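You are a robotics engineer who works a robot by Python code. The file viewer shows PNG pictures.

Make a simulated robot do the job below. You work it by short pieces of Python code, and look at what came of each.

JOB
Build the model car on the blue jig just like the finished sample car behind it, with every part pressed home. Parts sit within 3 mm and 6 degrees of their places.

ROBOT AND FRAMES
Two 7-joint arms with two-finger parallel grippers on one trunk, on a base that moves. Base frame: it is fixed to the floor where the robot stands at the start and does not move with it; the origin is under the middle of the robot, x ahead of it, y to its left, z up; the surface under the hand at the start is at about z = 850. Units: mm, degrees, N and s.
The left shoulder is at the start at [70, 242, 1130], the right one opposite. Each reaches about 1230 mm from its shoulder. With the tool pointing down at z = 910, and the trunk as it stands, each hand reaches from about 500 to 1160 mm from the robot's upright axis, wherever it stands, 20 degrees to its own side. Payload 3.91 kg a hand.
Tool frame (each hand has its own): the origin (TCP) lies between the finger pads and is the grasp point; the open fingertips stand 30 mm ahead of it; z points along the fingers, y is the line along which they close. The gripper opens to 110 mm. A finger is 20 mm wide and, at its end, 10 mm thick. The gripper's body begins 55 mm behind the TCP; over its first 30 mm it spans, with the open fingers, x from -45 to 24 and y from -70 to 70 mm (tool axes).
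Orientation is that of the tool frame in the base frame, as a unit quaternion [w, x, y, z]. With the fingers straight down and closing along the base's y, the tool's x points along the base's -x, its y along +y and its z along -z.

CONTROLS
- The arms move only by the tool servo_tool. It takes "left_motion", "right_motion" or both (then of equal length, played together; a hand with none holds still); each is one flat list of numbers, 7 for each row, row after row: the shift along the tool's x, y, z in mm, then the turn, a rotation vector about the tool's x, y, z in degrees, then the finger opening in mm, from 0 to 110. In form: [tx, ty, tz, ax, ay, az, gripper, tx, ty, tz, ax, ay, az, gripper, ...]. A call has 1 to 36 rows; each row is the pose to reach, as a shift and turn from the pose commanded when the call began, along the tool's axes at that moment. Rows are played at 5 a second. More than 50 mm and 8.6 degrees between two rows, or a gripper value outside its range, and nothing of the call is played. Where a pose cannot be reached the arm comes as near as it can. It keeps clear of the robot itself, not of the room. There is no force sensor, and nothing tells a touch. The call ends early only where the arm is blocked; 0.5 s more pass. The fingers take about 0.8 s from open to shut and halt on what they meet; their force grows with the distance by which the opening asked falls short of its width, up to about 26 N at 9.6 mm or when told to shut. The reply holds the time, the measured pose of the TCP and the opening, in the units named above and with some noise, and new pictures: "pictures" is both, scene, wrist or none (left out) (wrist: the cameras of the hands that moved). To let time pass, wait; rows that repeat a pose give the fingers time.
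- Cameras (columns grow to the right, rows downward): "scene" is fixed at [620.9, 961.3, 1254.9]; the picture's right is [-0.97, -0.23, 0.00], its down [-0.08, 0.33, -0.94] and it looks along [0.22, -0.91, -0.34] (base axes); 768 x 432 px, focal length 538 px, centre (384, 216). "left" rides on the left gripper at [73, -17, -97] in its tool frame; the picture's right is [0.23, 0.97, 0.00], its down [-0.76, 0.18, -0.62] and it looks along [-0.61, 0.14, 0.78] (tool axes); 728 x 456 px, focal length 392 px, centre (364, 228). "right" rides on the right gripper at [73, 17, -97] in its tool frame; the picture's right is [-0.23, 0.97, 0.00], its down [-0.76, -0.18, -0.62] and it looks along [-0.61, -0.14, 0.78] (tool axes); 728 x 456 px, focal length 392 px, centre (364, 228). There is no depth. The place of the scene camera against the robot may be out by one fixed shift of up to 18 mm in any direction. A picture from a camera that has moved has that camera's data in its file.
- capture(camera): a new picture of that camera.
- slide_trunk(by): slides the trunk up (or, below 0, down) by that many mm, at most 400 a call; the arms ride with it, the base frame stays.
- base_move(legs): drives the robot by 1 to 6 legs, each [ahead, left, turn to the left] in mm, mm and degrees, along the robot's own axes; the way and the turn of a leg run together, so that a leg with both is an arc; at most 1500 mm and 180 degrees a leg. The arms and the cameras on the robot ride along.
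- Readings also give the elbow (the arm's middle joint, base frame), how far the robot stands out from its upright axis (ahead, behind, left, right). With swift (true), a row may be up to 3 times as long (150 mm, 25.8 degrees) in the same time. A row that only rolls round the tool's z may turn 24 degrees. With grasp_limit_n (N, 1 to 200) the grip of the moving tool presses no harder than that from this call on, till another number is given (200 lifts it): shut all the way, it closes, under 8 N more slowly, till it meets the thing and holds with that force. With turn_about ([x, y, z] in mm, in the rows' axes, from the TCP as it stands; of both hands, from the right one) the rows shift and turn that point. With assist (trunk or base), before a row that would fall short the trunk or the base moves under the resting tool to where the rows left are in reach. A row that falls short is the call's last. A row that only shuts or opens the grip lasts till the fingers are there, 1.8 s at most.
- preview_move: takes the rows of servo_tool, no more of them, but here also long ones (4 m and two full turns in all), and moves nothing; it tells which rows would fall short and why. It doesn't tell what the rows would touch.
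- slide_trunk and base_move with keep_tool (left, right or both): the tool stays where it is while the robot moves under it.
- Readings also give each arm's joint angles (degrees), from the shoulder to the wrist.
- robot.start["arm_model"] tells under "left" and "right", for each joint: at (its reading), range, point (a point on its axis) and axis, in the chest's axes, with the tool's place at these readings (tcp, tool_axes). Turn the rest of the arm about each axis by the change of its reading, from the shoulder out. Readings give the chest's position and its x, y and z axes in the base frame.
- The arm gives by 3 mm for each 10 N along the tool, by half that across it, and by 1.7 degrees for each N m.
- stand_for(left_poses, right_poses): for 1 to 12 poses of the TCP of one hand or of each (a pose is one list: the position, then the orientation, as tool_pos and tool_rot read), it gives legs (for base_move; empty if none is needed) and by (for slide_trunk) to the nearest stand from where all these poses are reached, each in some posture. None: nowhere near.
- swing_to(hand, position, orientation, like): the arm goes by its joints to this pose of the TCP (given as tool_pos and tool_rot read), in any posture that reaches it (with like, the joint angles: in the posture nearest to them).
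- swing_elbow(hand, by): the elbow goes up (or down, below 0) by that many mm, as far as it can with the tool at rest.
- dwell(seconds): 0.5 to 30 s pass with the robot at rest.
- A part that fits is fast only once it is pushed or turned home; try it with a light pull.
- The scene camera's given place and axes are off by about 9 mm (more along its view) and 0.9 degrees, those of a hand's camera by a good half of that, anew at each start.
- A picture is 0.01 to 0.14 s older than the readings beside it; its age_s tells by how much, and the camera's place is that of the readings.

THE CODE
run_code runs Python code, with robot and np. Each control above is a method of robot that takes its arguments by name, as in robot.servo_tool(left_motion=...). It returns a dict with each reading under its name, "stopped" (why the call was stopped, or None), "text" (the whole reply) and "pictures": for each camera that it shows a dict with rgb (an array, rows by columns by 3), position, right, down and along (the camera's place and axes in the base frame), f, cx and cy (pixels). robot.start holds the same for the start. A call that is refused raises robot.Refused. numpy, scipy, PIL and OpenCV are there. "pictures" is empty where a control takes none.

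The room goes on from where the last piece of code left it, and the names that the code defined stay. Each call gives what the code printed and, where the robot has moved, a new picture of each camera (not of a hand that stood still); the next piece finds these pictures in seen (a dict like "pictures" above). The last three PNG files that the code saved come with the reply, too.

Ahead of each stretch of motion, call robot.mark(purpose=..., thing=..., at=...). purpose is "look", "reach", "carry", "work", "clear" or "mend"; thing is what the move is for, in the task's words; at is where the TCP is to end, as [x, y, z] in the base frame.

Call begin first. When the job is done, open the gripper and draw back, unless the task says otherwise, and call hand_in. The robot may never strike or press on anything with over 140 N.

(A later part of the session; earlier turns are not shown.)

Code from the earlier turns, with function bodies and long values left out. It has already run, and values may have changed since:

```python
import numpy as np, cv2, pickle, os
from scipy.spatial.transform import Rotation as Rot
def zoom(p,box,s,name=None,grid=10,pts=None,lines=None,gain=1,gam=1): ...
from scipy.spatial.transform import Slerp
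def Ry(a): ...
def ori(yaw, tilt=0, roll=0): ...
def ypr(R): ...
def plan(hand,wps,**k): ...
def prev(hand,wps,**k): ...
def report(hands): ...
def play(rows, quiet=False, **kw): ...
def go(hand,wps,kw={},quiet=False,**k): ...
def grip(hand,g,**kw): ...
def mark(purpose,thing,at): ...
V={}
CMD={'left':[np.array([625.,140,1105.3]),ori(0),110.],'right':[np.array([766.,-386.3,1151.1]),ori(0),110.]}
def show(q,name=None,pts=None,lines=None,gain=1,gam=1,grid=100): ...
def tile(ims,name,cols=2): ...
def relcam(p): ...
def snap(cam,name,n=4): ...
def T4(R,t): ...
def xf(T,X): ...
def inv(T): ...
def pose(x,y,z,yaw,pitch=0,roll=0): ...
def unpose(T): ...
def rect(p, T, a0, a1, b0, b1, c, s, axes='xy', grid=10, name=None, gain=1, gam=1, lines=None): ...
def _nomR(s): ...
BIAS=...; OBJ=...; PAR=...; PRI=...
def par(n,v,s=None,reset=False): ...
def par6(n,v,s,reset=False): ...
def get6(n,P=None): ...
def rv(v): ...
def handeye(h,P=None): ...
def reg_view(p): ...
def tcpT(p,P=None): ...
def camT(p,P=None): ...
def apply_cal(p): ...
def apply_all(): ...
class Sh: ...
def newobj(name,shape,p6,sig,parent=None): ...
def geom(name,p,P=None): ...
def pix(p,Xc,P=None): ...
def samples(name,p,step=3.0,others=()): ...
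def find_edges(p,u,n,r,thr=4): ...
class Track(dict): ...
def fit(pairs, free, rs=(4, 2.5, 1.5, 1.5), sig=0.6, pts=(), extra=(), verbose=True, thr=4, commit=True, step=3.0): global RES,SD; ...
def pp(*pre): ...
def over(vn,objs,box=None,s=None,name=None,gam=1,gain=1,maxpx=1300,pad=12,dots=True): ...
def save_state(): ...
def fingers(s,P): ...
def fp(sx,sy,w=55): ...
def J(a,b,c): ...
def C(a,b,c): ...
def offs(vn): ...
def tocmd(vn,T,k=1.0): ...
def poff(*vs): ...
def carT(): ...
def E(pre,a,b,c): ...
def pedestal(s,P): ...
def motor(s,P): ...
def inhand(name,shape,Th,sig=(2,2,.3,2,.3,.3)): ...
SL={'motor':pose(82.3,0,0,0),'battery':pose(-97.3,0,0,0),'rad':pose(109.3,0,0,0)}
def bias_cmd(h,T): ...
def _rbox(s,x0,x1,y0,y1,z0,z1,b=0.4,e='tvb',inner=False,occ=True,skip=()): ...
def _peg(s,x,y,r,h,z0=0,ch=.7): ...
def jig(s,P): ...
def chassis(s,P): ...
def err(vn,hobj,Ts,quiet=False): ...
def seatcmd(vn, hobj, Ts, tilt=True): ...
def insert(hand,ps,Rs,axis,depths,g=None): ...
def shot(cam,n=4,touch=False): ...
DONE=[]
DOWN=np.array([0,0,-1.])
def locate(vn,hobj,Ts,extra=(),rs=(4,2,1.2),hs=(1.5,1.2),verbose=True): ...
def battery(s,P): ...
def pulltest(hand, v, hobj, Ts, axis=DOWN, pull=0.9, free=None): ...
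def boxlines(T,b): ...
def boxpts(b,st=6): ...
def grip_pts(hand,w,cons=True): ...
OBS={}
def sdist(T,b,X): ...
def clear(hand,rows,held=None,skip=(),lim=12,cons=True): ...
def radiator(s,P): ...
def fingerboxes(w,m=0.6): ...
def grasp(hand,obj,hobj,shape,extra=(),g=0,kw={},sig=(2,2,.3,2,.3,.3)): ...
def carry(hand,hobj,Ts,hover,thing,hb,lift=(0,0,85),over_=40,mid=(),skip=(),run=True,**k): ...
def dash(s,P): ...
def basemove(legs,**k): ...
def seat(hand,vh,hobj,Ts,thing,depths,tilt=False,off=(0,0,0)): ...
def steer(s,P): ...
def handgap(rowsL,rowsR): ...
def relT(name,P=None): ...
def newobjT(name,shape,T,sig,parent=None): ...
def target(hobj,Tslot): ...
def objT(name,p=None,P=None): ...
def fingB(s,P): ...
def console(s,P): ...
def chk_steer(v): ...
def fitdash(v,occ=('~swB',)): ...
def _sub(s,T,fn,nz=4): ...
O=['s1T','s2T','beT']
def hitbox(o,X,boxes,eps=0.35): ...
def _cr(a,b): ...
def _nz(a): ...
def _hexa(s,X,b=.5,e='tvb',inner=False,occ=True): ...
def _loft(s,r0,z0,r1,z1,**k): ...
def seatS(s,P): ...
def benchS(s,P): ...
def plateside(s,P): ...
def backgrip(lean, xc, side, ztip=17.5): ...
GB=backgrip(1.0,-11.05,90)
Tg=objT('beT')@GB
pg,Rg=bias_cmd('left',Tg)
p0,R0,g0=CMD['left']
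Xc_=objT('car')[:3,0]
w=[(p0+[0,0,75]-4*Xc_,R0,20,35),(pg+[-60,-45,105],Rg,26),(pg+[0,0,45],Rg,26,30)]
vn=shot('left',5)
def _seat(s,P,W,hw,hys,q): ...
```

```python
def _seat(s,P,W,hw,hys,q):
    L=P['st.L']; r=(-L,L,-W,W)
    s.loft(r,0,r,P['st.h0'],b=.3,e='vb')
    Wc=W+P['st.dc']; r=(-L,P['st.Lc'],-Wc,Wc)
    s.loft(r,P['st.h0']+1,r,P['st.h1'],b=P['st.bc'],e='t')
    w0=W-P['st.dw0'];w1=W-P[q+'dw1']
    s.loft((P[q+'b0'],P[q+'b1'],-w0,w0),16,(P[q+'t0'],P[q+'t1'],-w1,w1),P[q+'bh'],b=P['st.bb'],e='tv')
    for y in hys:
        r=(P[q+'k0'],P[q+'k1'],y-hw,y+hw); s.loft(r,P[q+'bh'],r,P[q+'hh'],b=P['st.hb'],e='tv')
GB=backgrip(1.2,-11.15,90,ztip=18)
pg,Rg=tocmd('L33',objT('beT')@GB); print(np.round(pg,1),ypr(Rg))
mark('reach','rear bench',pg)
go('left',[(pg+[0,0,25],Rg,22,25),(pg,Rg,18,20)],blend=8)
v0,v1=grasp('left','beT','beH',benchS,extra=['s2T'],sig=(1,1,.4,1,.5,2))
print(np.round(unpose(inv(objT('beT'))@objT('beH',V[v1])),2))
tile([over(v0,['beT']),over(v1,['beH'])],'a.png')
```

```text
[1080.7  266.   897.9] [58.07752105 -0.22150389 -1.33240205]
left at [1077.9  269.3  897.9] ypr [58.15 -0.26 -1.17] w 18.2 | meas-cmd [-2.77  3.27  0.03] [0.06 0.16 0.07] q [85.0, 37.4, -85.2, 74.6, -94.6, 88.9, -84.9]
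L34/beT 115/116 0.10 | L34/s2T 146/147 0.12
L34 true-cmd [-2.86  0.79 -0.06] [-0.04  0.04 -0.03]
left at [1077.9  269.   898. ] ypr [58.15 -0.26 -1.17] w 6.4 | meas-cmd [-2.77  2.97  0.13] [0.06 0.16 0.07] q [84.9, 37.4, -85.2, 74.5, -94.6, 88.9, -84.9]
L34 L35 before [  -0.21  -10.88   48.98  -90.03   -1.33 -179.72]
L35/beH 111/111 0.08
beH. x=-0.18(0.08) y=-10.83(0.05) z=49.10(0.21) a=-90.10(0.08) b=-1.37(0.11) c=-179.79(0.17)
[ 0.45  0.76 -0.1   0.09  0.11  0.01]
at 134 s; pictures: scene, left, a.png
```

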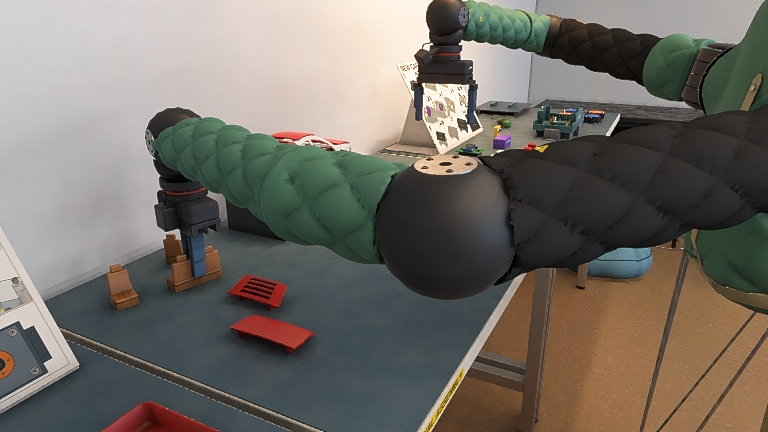

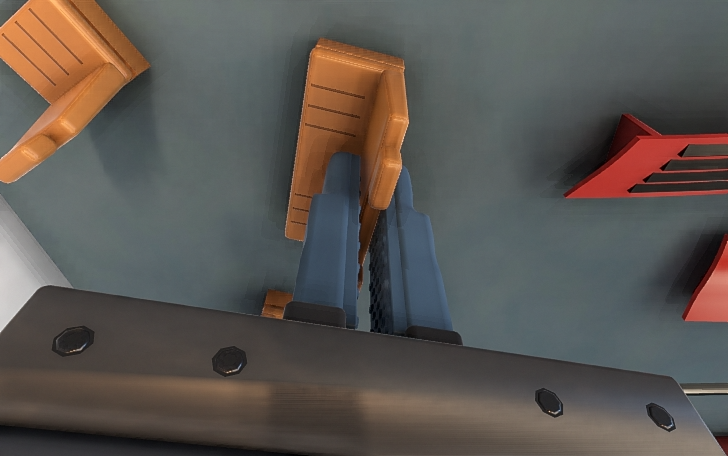

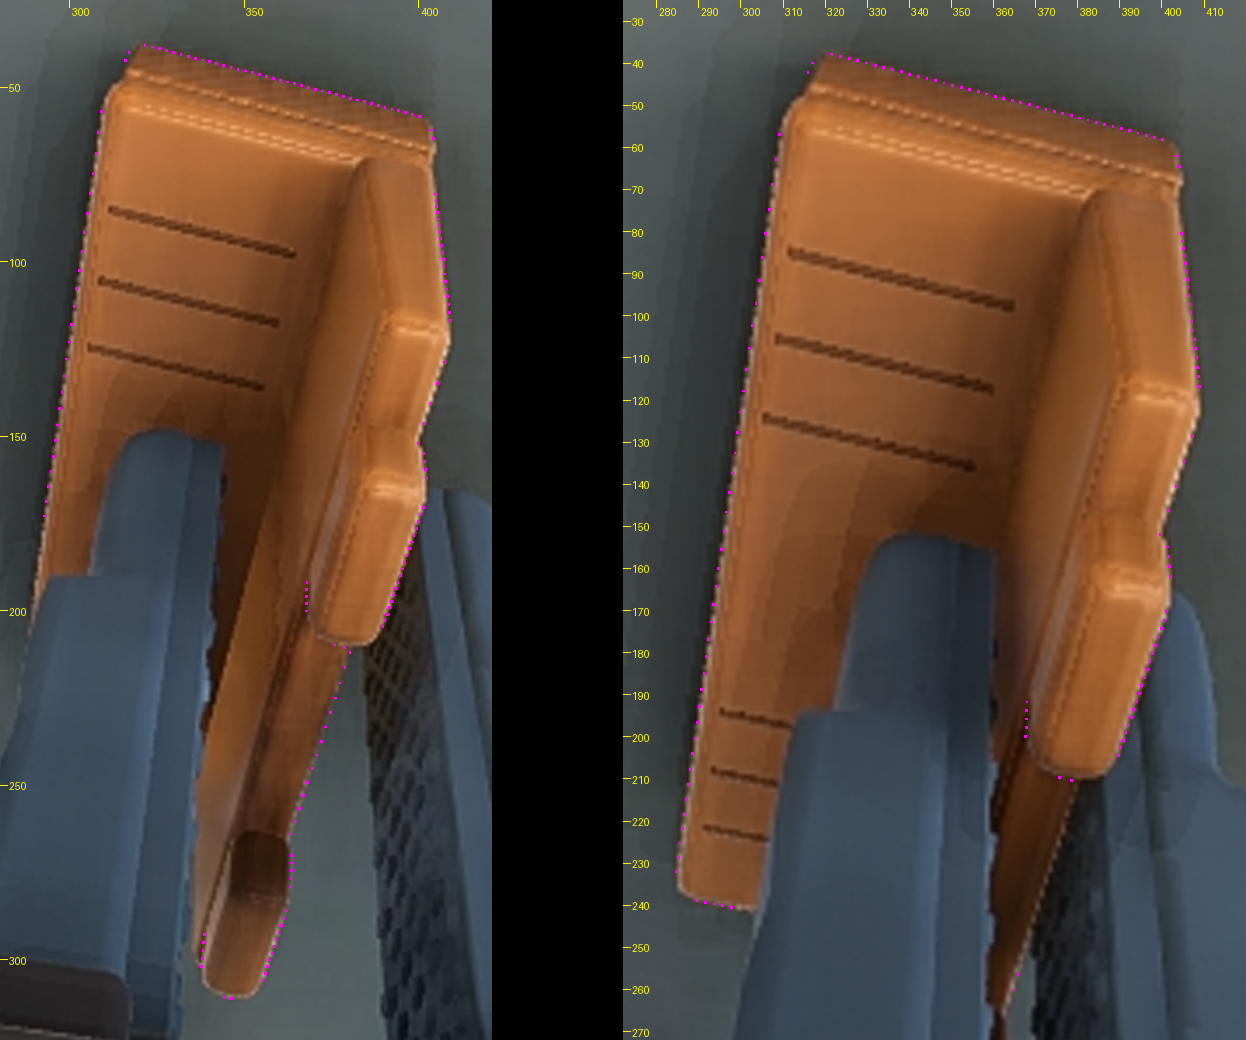

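```python
PRI['beH.b']=(PAR['beH.b'],2.0); PRI['beH.y']=(PAR['beH.y'],2.0)
del OBS['beT']
BIAS['left']=np.array([-1.5,1.1,-1.5])
vh=carry('left','beH',SL['bench'],13.5,'rear bench',(-15,16,-40,40,0,58),lift=(-10,0,85),over_=55)
if vh: over(vh,['beH','car']+DONE,name='a.png')
```

```text
to [711.3  32.3 951.4] [-14.2  -0.1  -1.4]
(16, 'every row is in reach')
clearance (15 rows): {('held', 'car'): (4.5, 14)}
left at [708.6  34.2 964. ] ypr [-14.14  -0.07  -1.28] w 6.3 | meas-cmd [-2.68  1.86 -0.87] [ 0.1  -0.03  0.02] q [86.6, 36.5, -82.8, 124.9, -89.3, 94.4, -105.8]
L36/beH 107/110 0.10
beH. x=-0.18(0.09) y=-10.74(0.06) z=49.04(0.22) a=-90.22(0.10) b=-1.56(0.12) c=-179.83(0.18)
L36/car 307/312 0.12 | L36/jig 17/19 0.36
L36 true-cmd [-2.22  0.22 -1.73] [-0.02  0.05 -0.08]
L36 part in slot frame [ 0.97 -0.5  13.34  0.04  0.16 -0.08]
at 138 s; pictures: scene, left, a.png
```

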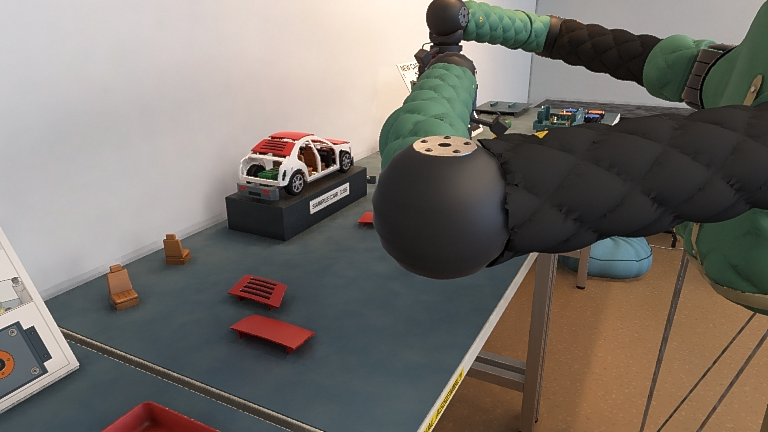

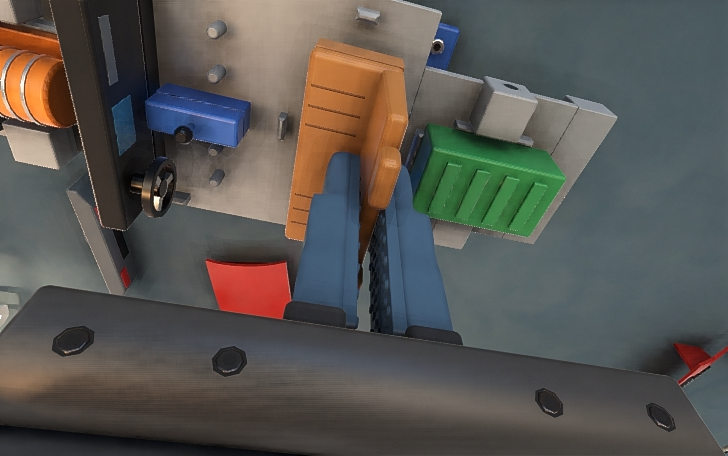

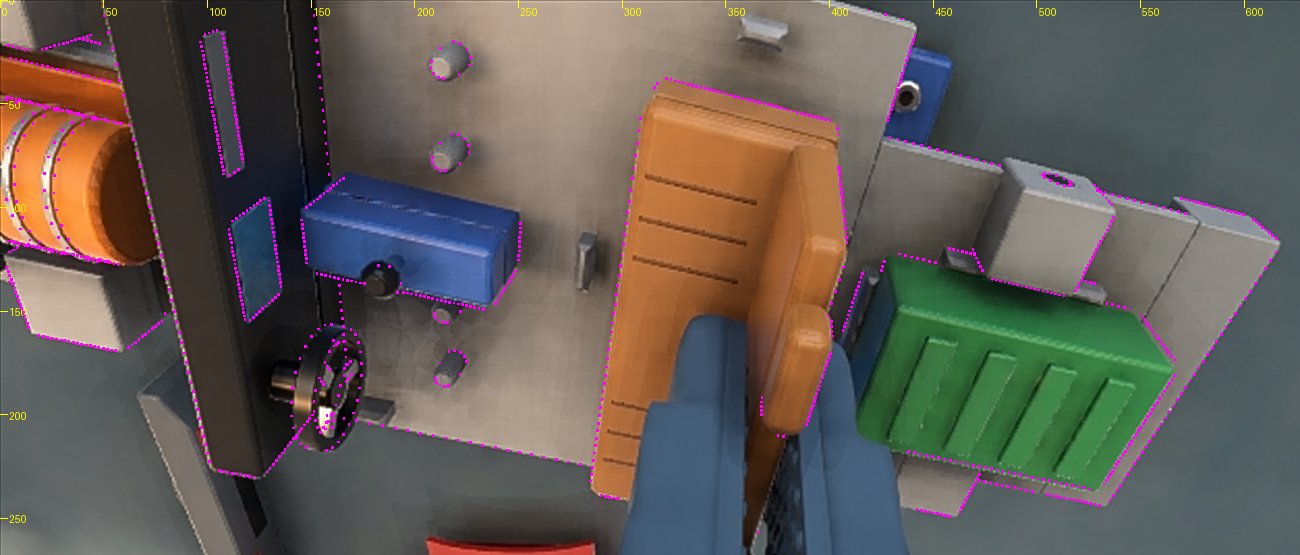

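```python
vs=seat('left',vh,'beH',SL['bench'],'rear bench',[10.5,8,5.5,2.5,-1,-4.3,-4.3],tilt=True)
over(vs,['beH','car']+DONE,(200,0,480,260),name='a.png')
```

```text
left at [710.1  34.9 950. ] ypr [-14.14  -0.27  -1.54] w 6.3 | meas-cmd [-1.91  1.61  2.8 ] [0.08 0.27 0.05] q [85.6, 36.7, -83.4, 124.9, -90.5, 93.8, -106.2]
L37/beH 81/83 0.11
beH. x=-0.45(0.20) y=-10.75(0.06) z=49.16(0.26) a=-90.06(0.11) b=-1.58(0.13) c=-179.75(0.22)
L37/car 276/283 0.13 | L37/jig 18/19 0.31
L37 true-cmd [-2.25  0.73  2.58] [ 0.04  0.17 -0.  ]
L37 part in slot frame [-0.51  0.02 -0.12 -0.07  0.04 -0.06]
give 4.31
left at [709.8  34.3 951.6] ypr [-14.14  -0.04  -1.51] w 6.3 | meas-cmd [-2.21  1.01 -0.82] [0.05 0.05 0.06] q [85.7, 36.8, -83.3, 125.1, -90.6, 93.9, -106.0]
L38/beH 107/110 0.11
beH. x=-0.20(0.10) y=-10.76(0.06) z=49.22(0.26) a=-90.13(0.10) b=-1.53(0.13) c=-180.04(0.21)
L38/car 280/284 0.13 | L38/jig 18/19 0.36
L38 true-cmd [-2.36  0.98 -1.65] [0.11 0.   0.05]
L38 part in slot frame [-0.79 -0.25  0.79  0.05  0.1  -0.19]
pull held by -0.09 mm of 0.90
at 141 s; pictures: scene, left, a.png
```

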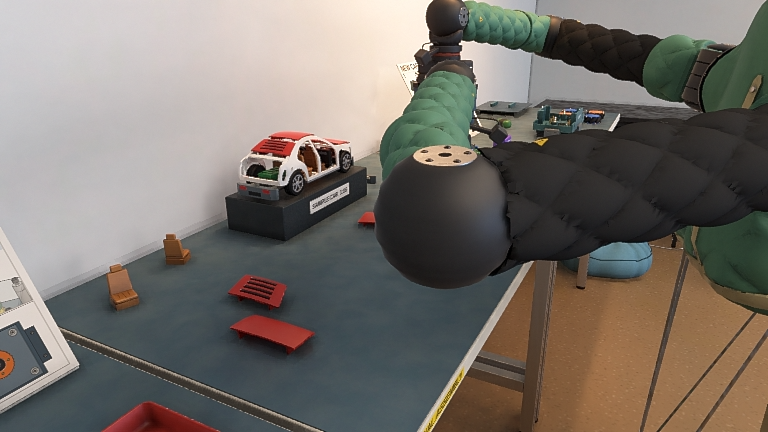

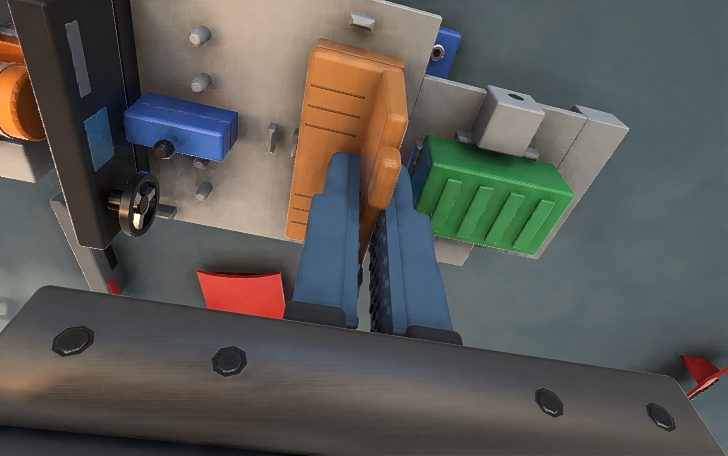

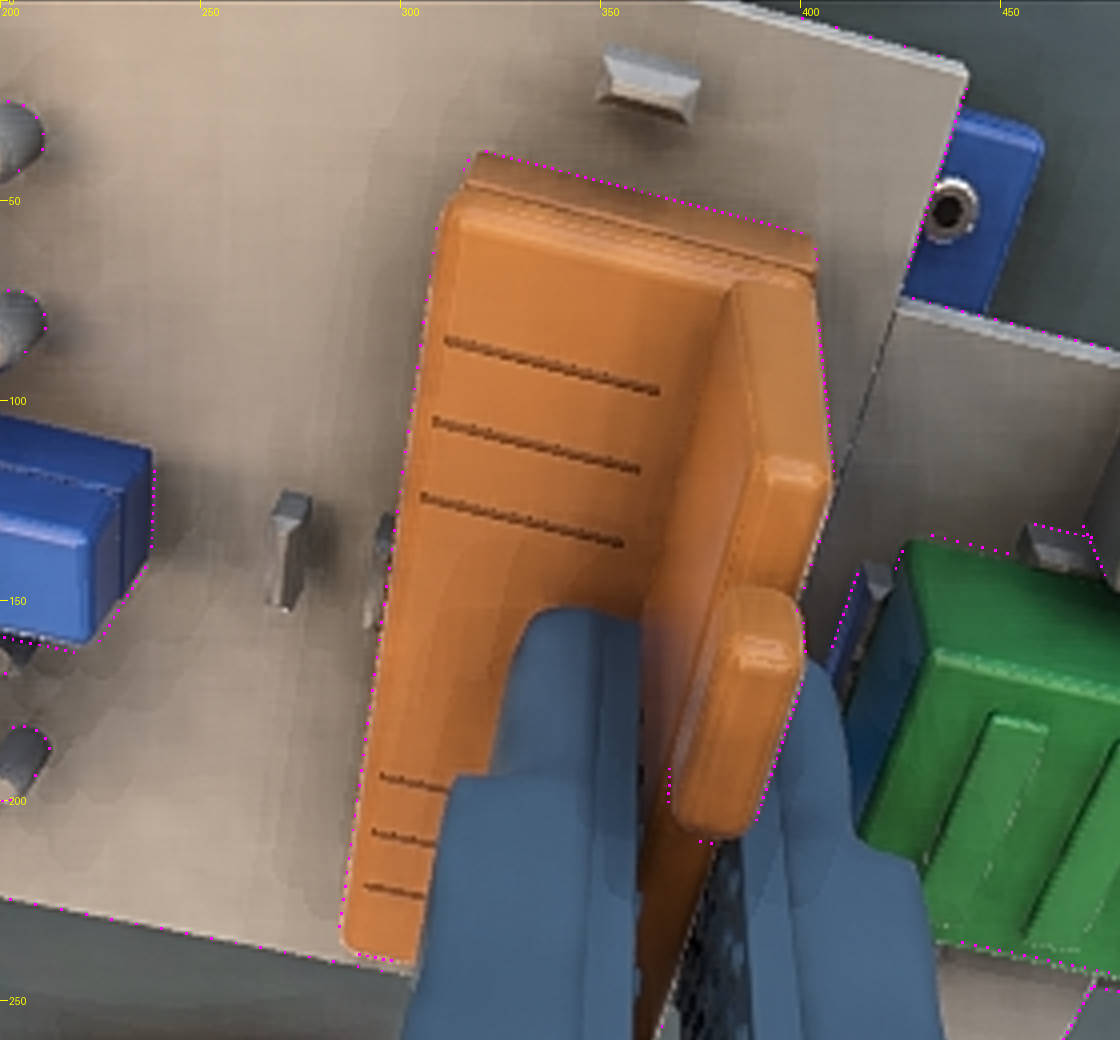

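```python
for n in ['L30','L31','L32']: err(n,'coH',SL['console']); poff(n)
for n in ['L36','L37','L38']: err(n,'beH',SL['bench']); poff(n)
for n in V:
    p=V[n]
    if p['cam']!='scene' and np.linalg.norm(p['cmd'][0][:2]-[698,-12])<130 and p['cmd'][0][2]<975:
        T=inv(objT('car'))@tcpT(p); print(n,p.get('touch',False),'tcp in car',np.round(T[:3,3],2),'true-cmd z %.2f'%offs(n)[0][2],'meas-cmd z %.2f'%(p['tcp'][0][2]-p['cmd'][0][2]),'w',p['w'])
tile([zoom(V['L37'],(255,10,445,150),4.5),zoom(V['L38'],(255,10,445,150),4.5)],'a.png',cols=1)
```

```text
L30 part in slot frame [ 0.49  0.56 10.23 -0.33 -0.05  0.12]
L30 true-cmd [-1.5   1.08 -2.12] [ 0.15  0.04 -0.18]
L31 part in slot frame [-0.07  0.3  -0.1   0.15  0.26  0.03]
L31 true-cmd [-1.72  1.33  1.8 ] [-0.18  0.03 -0.13]
L32 part in slot frame [-0.08  0.24  0.01  0.16  0.3   0.15]
L32 true-cmd [-1.57  1.31 -2.9 ] [-0.18  0.16 -0.12]
L36 part in slot frame [ 1.   -0.48 13.15 -0.05  0.13 -0.29]
L36 true-cmd [-2.22  0.22 -1.73] [-0.02  0.05 -0.08]
L37 part in slot frame [-0.49 -0.23 -0.17 -0.01 -0.   -0.34]
L37 true-cmd [-2.25  0.73  2.58] [ 0.04  0.17 -0.  ]
L38 part in slot frame [-0.79 -0.25  0.79  0.05  0.1  -0.19]
L38 true-cmd [-2.36  0.98 -1.65] [0.11 0.   0.05]
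L5 False tcp in car [-92.79   0.28  30.3 ] true-cmd z -0.07 meas-cmd z -0.11 w 75.9
L6 False tcp in car [-95.08   0.19  20.38] true-cmd z 3.01 meas-cmd z 3.99 w 76.0
L7 False tcp in car [-94.74   0.55  20.82] true-cmd z -0.76 meas-cmd z -0.51 w 75.9
L11 False tcp in car [83.3  -2.23 49.65] true-cmd z -0.10 meas-cmd z 1.37 w 31.0
L12 True tcp in car [82.96 -1.3  39.6 ] true-cmd z 3.76 meas-cmd z 4.70 w 31.0
L13 True tcp in car [83.08 -0.59 41.65] true-cmd z -0.68 meas-cmd z -0.00 w 31.0
L14 True tcp in car [83.26 -1.17 39.49] true-cmd z 7.16 meas-cmd z 8.00 w 31.0
L15 True tcp in car [83.27 -0.96 42.16] true-cmd z -0.17 meas-cmd z 1.10 w 31.0
L16 True tcp in car [83.41 -0.89 43.68] true-cmd z 4.86 meas-cmd z 6.00 w 30.7
L17 True tcp in car [82.64 -1.02 45.85] true-cmd z -0.48 meas-cmd z -0.50 w 30.7
L18 True tcp in car [83.09 -0.77 43.81] true-cmd z -1.22 meas-cmd z -0.40 w 30.7
R7 False tcp in car [-95.81  -0.9   52.12] true-cmd z 1.12 meas-cmd z 0.27 w 55.0
R8 True tcp in car [-96.17  -0.3   40.24] true-cmd z 5.29 meas-cmd z 6.21 w 55.0
R9 True tcp in car [-9.679e+01 -1.000e-02  4.041e+01] true-cmd z 0.40 meas-cmd z 1.35 w 55.0
R13 False tcp in car [104.85   0.38  61.3 ] true-cmd z 0.56 meas-cmd z 1.48 w 50.9
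R14 True tcp in car [103.31   0.21  47.55] true-cmd z 4.51 meas-cmd z 5.59 w 50.9
R15 True tcp in car [103.32   0.23  47.58] true-cmd z -0.30 meas-cmd z 0.74 w 50.9
R20 False tcp in car [46.42  0.08 58.64] true-cmd z 0.76 meas-cmd z 1.26 w 83.1
R21 True tcp in car [45.63  0.6  46.48] true-cmd z 5.80 meas-cmd z 5.15 w 83.1
R22 True tcp in car [45.69  0.62 46.42] true-cmd z 8.75 meas-cmd z 8.15 w 83.1
R23 True tcp in car [45.42  0.82 46.7 ] true-cmd z 0.08 meas-cmd z -0.49 w 83.1
R27 False tcp in car [15.49 24.14 52.04] true-cmd z 1.34 meas-cmd z -0.02 w 21.9
R28 True tcp in car [29.3  24.2  51.57] true-cmd z 1.32 meas-cmd z 1.43 w 21.6
R29 True tcp in car [25.58 27.17 51.13] true-cmd z 0.94 meas-cmd z 1.78 w 21.6
R30 False tcp in car [40.94 23.98 48.75] true-cmd z 1.09 meas-cmd z 1.21 w 30.6
R31 False tcp in car [40.1  24.16 47.88] true-cmd z 0.71 meas-cmd z 1.81 w 30.3
L30 False tcp in car [17.31 -0.37 52.09] true-cmd z -2.12 meas-cmd z -1.57 w 10.8
L31 True tcp in car [17.63 -0.21 41.74] true-cmd z 1.80 meas-cmd z 1.79 w 10.8
L32 True tcp in car [17.62 -0.06 41.85] true-cmd z -2.90 meas-cmd z -2.92 w 10.8
L36 False tcp in car [-46.42  -0.43  62.09] true-cmd z -1.73 meas-cmd z -0.87 w 6.3
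L37 True tcp in car [-48.02  -0.15  48.74] true-cmd z 2.58 meas-cmd z 2.80 w 6.3
L38 True tcp in car [-48.23  -0.31  49.73] true-cmd z -1.65 meas-cmd z -0.82 w 6.3
at 141 s; pictures: a.png
```

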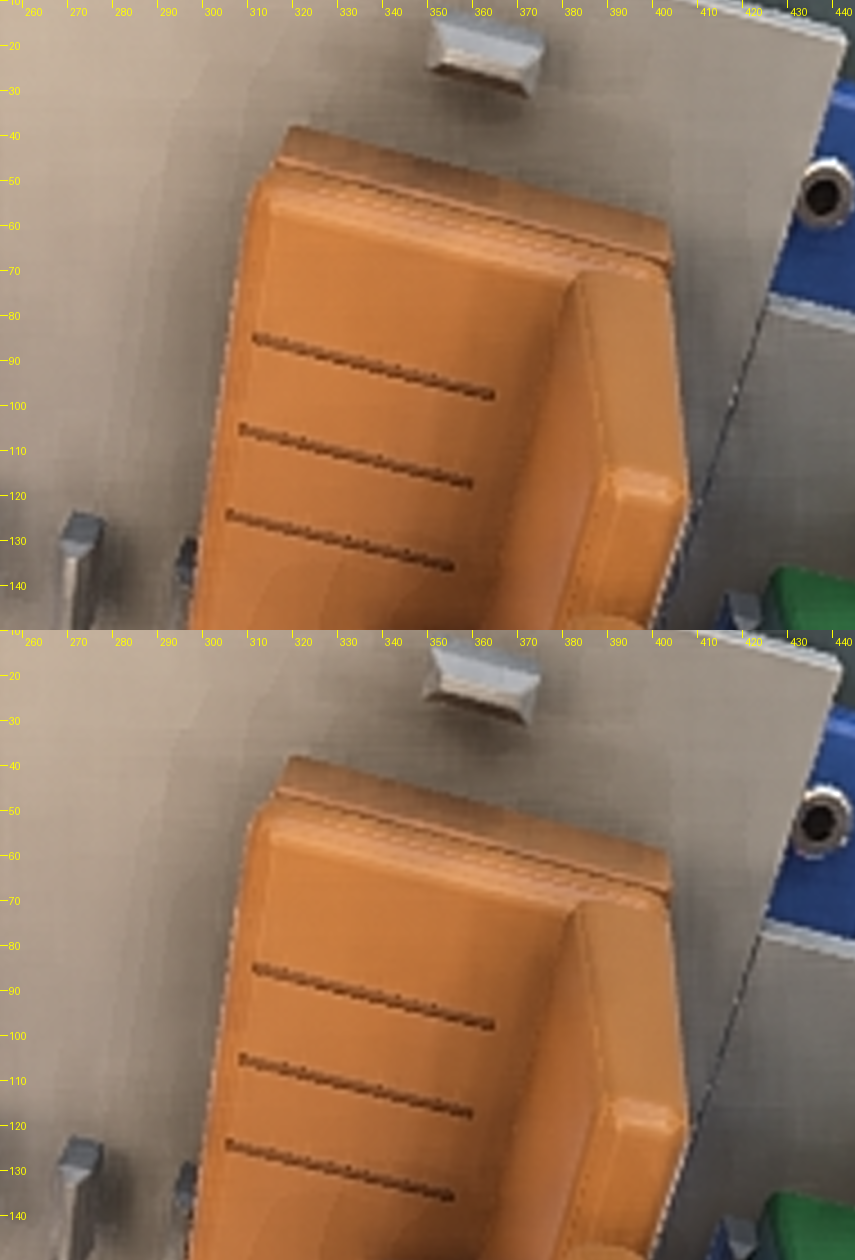

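```python
p0,R0,g=CMD['left']; Xc_=objT('car')[:3,0]
ps=p0-[0,0,.9]-0.4*Xc_
mark('work','rear bench',ps)
insert('left',ps,R0,DOWN,[-2,-5,-7,-7])
v2=shot('left',5,touch=True); e=locate(v2,'beH',SL['bench']); print(np.round((inv(objT('car'))@tcpT(V[v2]))[:3,3],2))
tile([zoom(V['L37'],(255,10,445,150),4.5),zoom(V[v2],(255,10,445,150),4.5)],'a.png',cols=1)
```

```text
left at [709.9  34.6 950. ] ypr [-14.14  -0.16  -1.52] w 6.3 | meas-cmd [-2.2   0.92  5.48] [0.06 0.16 0.06] q [85.5, 36.8, -83.3, 124.8, -90.6, 93.8, -106.3]
L39/beH 83/84 0.10
beH. x=-0.14(0.19) y=-10.80(0.06) z=49.46(0.25) a=-90.07(0.11) b=-1.48(0.13) c=-180.26(0.19)
L39/car 279/282 0.12 | L39/jig 19/19 0.34
L39 true-cmd [-2.34  0.65  5.24] [0.   0.16 0.03]
L39 part in slot frame [-0.72 -0.33 -0.44 -0.03 -0.08 -0.54]
[-48.31  -0.21  48.71]
at 142 s; pictures: scene, a.png
```

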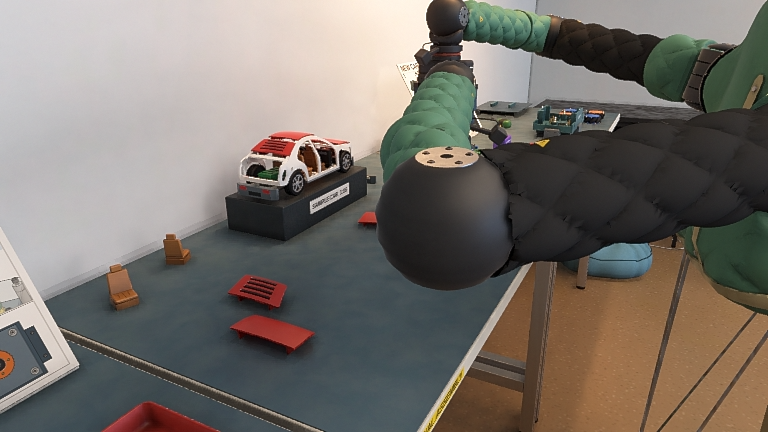

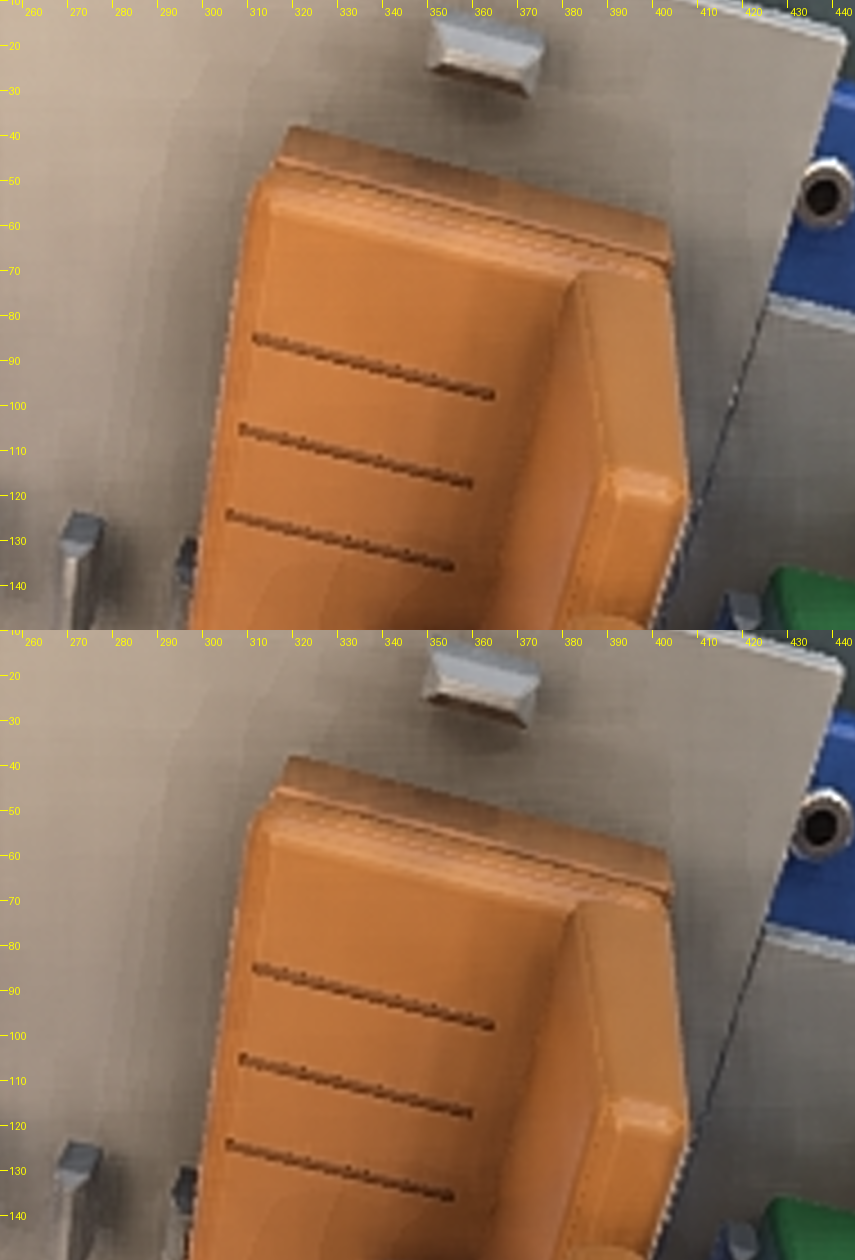

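```python
p0,R0,g=CMD['left']; give=offs(v2)[0][2]-offs('L36')[0][2]; print(give)
play({'left':[(p0+[0,0,d],R0,g) for d in (give*.5,give*.85,give+.2,give+.7)]})
v3=shot('left',5,touch=True); e=locate(v3,'beH',SL['bench']); print(np.round((inv(objT('car'))@tcpT(V[v3]))[:3,3],2))
tile([zoom(V['L39'],(255,10,445,150),4.5),zoom(V[v3],(255,10,445,150),4.5)],'a.png',cols=1)
```

```text
6.9681628192436165
left at [710.   34.3 950.5] ypr [-14.02  -0.19  -1.29] w 6.3 | meas-cmd [-2.1   0.62 -1.68] [0.29 0.13 0.17] q [85.7, 36.7, -83.3, 125.0, -90.5, 94.0, -106.1]
L40/beH 82/84 0.10
beH. x=-0.12(0.19) y=-10.80(0.06) z=49.47(0.25) a=-90.08(0.11) b=-1.49(0.13) c=-180.25(0.19)
L40/car 279/283 0.12 | L40/jig 18/19 0.36
L40 true-cmd [-2.26  0.32 -1.96] [0.21 0.12 0.03]
L40 part in slot frame [-0.61 -0.2  -0.02 -0.03  0.14 -0.55]
[-48.02  -0.05  49.18]
at 143 s; pictures: scene, a.png
```

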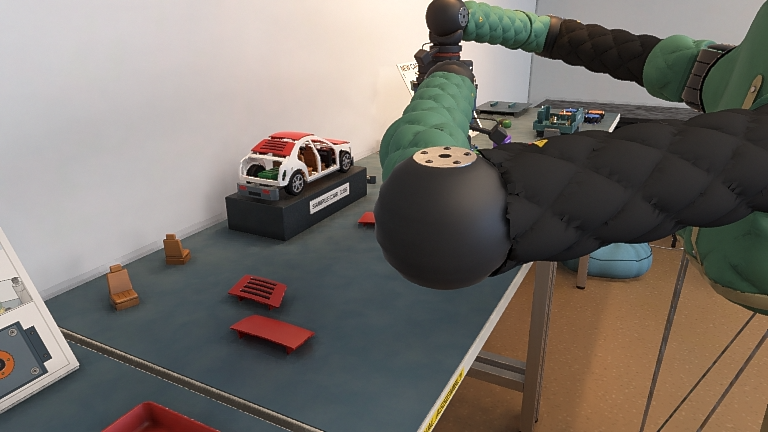

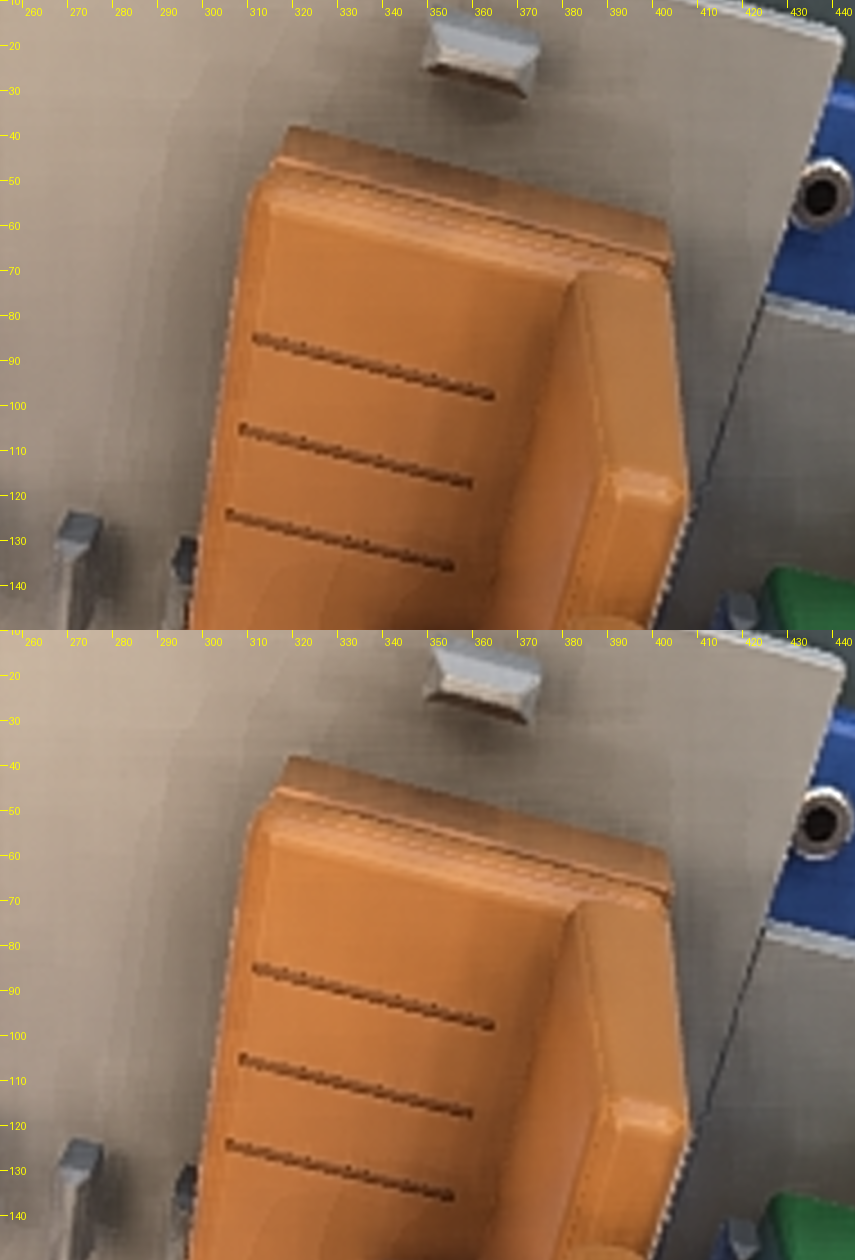

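```python
p0,R0,g=CMD['left']
play({'left':[(p0+[0,0,.35],R0,g),(p0+[0,0,.7],R0,g)]})
v4=shot('left',5,touch=True); e=locate(v4,'beH',SL['bench']); print(np.round((inv(objT('car'))@tcpT(V[v4]))[:3,3],2))
```

```text
left at [710.8  35.1 950.3] ypr [-14.02  -0.07  -1.28] w 6.3 | meas-cmd [-1.3   1.42 -2.58] [0.28 0.02 0.17] q [85.7, 36.7, -83.3, 125.0, -90.5, 94.0, -106.0]
L41/beH 109/111 0.09
beH. x=-0.22(0.10) y=-10.80(0.06) z=49.50(0.23) a=-90.06(0.10) b=-1.47(0.12) c=-180.24(0.18)
L41/car 277/286 0.13 | L41/jig 19/19 0.35
L41 true-cmd [-2.43  0.25 -1.82] [0.19 0.1  0.05]
L41 part in slot frame [-0.48 -0.22  0.8  -0.02  0.1  -0.5 ]
[-47.91  -0.19  50.02]
at 143 s; pictures: scene
```

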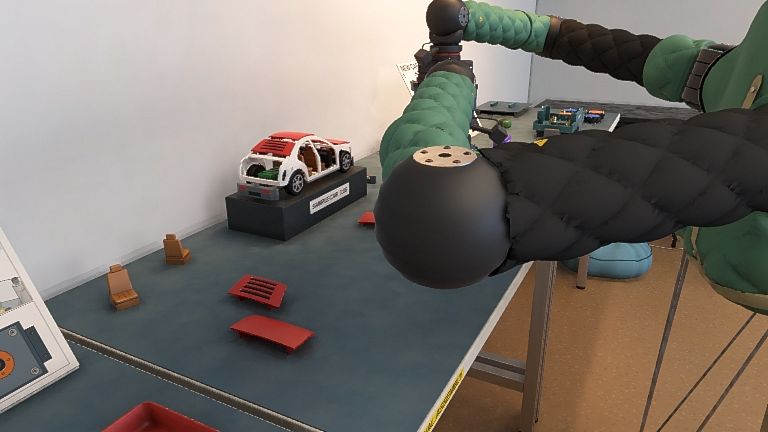

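```python
ps,Rs=seatcmd(v4,'beH',SL['bench']@pose(-.3,0,0,0,.6,0),tilt=True); print(ps-CMD['left'][0],ypr(Rs))
mark('work','rear bench',ps)
insert('left',ps,Rs,DOWN,[-1.5,-5,-8.5,-11.5,-11.5])
v5=shot('left',5,touch=True); e=locate(v5,'beH',SL['bench']); print(np.round((inv(objT('car'))@tcpT(V[v5]))[:3,3],2))
tile([zoom(V['L39'],(255,10,445,170),4),zoom(V[v5],(255,10,445,170),4)],'a.png',cols=2)
```

```text
[-0.360792   -0.53663567 -0.69736578] [-14.17232179   0.51686823  -1.04178327]
left at [709.9  35.8 950. ] ypr [-14.13   0.62  -1.31] w 6.4 | meas-cmd [-1.84  2.66  9.31] [-0.29 -0.04  0.04] q [85.5, 36.7, -83.4, 125.0, -91.3, 93.8, -106.2]
L42/beH 82/85 0.12
beH. x=0.04(0.19) y=-10.93(0.06) z=49.39(0.24) a=-90.09(0.11) b=-1.13(0.13) c=-180.82(0.18)
L42/car 274/281 0.12 | L42/jig 19/19 0.28
L42 true-cmd [-2.13  1.07  8.95] [-0.26  0.09 -0.01]
L42 part in slot frame [-0.67 -0.09 -0.54 -0.03 -0.17 -0.46]
[-48.17  -0.33  48.59]
at 144 s; pictures: scene, a.png
```

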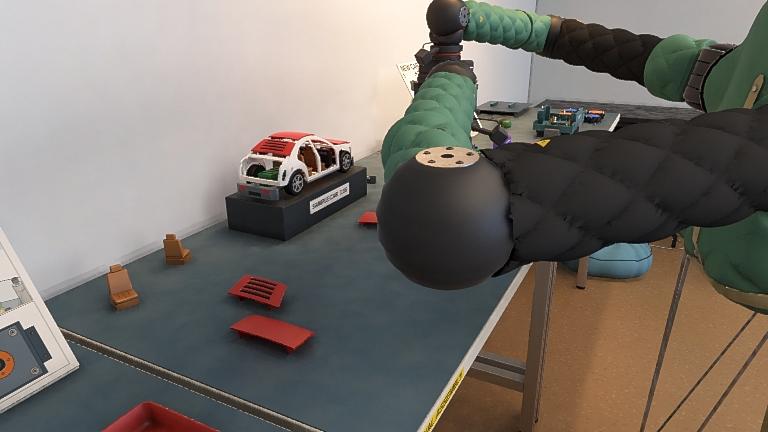

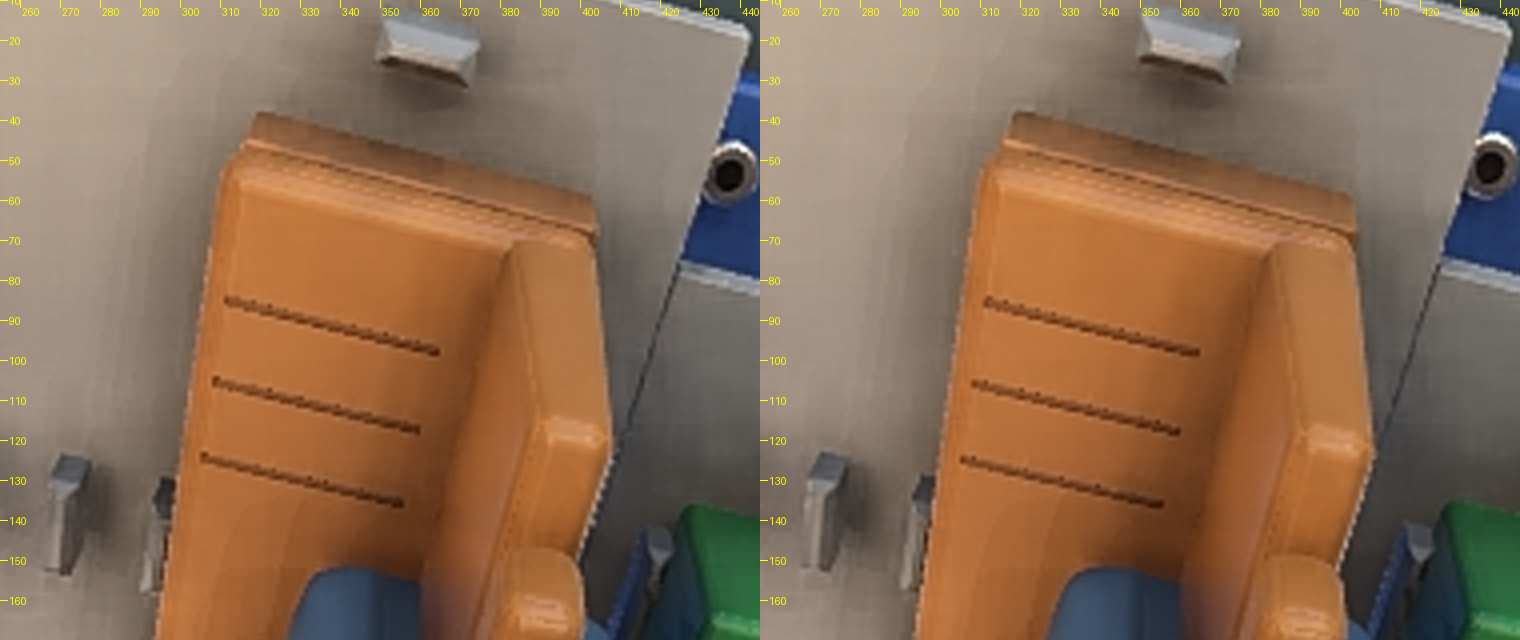

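```python
T=tcpT(V[v5]); free=np.array([-2.25,.55,-1.75]); pn=T[:3,3]-free; Rn=T[:3,:3]
p0,R0,g=CMD['left']; print(pn-p0)
Rm=Slerp([0,1],Rot.from_matrix([R0,Rn]))(.5).as_matrix()
play({'left':[((p0+pn)/2,Rm,g),(pn-[0,0,1.5],Rn,g),(pn+[0,0,.2],Rn,g),(pn+[0,0,.9],Rn,g)]})
v6=shot('left',5,touch=True); e=locate(v6,'beH',SL['bench']); print(np.round((inv(objT('car'))@tcpT(V[v6]))[:3,3],2))
```

```text
[ 0.11884208  0.52200901 10.69517382]
left at [709.6  35.8 950.3] ypr [-14.13   0.61  -1.19] w 6.4 | meas-cmd [-2.26  2.13 -1.98] [ 0.08 -0.14  0.05] q [85.6, 36.8, -83.3, 125.4, -91.3, 94.0, -105.9]
L43/beH 82/85 0.12
beH. x=0.02(0.19) y=-10.93(0.06) z=49.41(0.24) a=-90.12(0.11) b=-1.12(0.12) c=-180.78(0.17)
L43/car 277/280 0.12 | L43/jig 18/18 0.27
L43 true-cmd [-2.49  0.59 -2.33] [ 0.08 -0.09  0.01]
L43 part in slot frame [-0.74 -0.25 -0.26  0.   -0.08 -0.35]
[-48.15  -0.57  48.91]
at 145 s; pictures: scene
```

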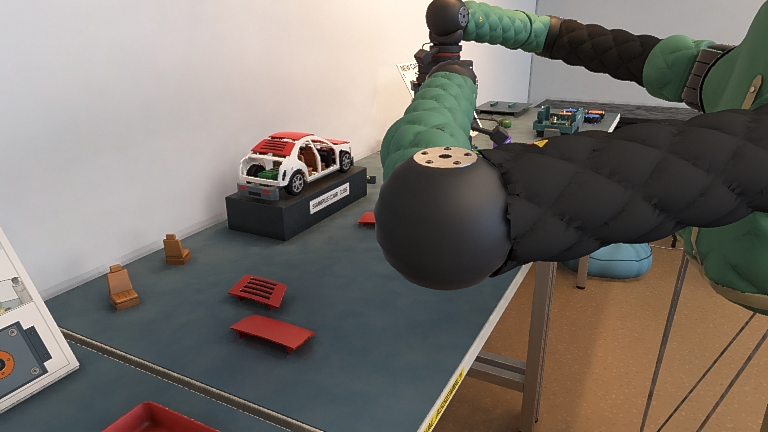

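```python
p0,R0,g=CMD['left']
play({'left':[(p0+[0,0,.4],R0,g)]})
v7=shot('left',5,touch=True); e=locate(v7,'beH',SL['bench']); print(np.round((inv(objT('car'))@tcpT(V[v7]))[:3,3],2))
```

```text
left at [709.5  34.5 952.4] ypr [-14.13   0.72  -1.18] w 6.4 | meas-cmd [-2.36  0.83 -0.28] [ 0.07 -0.25  0.05] q [85.7, 36.8, -83.2, 125.4, -91.3, 94.0, -105.8]
L44/beH 109/112 0.11
beH. x=-0.05(0.10) y=-10.91(0.06) z=49.37(0.21) a=-90.11(0.10) b=-1.17(0.12) c=-180.72(0.16)
L44/car 279/283 0.12 | L44/jig 18/19 0.26
L44 true-cmd [-2.58  0.62 -1.5 ] [ 0.06 -0.19  0.02]
L44 part in slot frame [-0.76 -0.18  1.01  0.01 -0.02 -0.19]
[-48.15  -0.66  50.14]
at 146 s; pictures: scene
```

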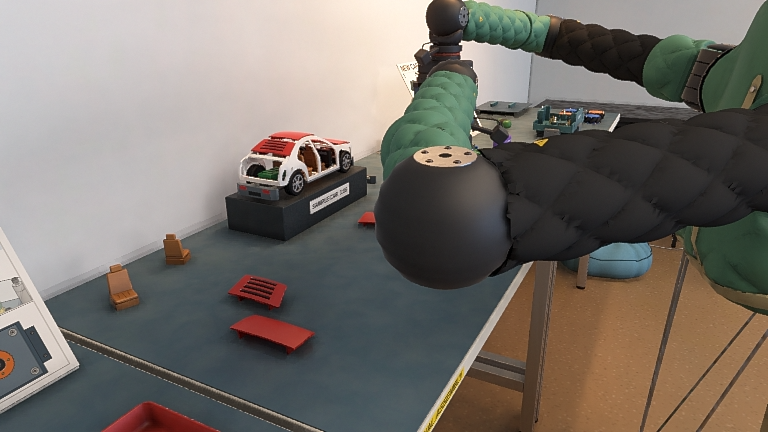

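```python
p0,R0,g=CMD['left']; pn=p0-[0,0,1.3]
mark('work','rear bench',pn)
insert('left',pn,R0,DOWN,[-2.5,-5.5,-5.5,-2,-.5])
mark('clear','rear bench',pn+[0,0,60])
grip('left',17)
v8=shot('left',5)
newobj('beC',benchS,[-36,0,0,0,0,0],[1,1,1,1,1,.3],'car')
fit({v8:['car','jig','~beC']+['~'+o for o in DONE]},['v_'+v8+'.'],rs=(4,2,1.2)); poff(v8)
fit({v8:['beC','~car']},['beC.'],rs=(3,1.5,1.2)); pp('beC.')
DONE.append('beC'); OBS['car'][1].extend([(-51.5,-20,-40,40,0,16),(-51.5,-43,-40,40,0,58)])
over(v8,['beC','car'],(200,0,480,330),name='a.png')
```

```text
left at [710.1  34.1 949.3] ypr [-14.13   0.61  -1.19] w 6.4 | meas-cmd [-1.76  0.43 -1.58] [ 0.08 -0.14  0.05] q [85.5, 36.8, -83.2, 125.3, -91.4, 94.0, -105.9]
left at [710.   34.4 949. ] ypr [-14.13   0.61  -1.19] w 17.6 | meas-cmd [-1.86  0.73 -1.88] [ 0.08 -0.14  0.05] q [85.5, 36.8, -83.2, 125.3, -91.4, 94.0, -105.9]
L45/car 265/271 0.12 | L45/jig 19/19 0.33
L45 true-cmd [-2.45  0.84 -1.45] [ 0.02 -0.12  0.03]
L45/beC 92/92 0.24
beC. x=-36.09(0.07) y=0.26(0.22) z=-0.80(0.29) a=-0.42(0.09) b=-0.01(0.14) c=-0.13(0.23)
at 147 s; pictures: scene, left, a.png
```

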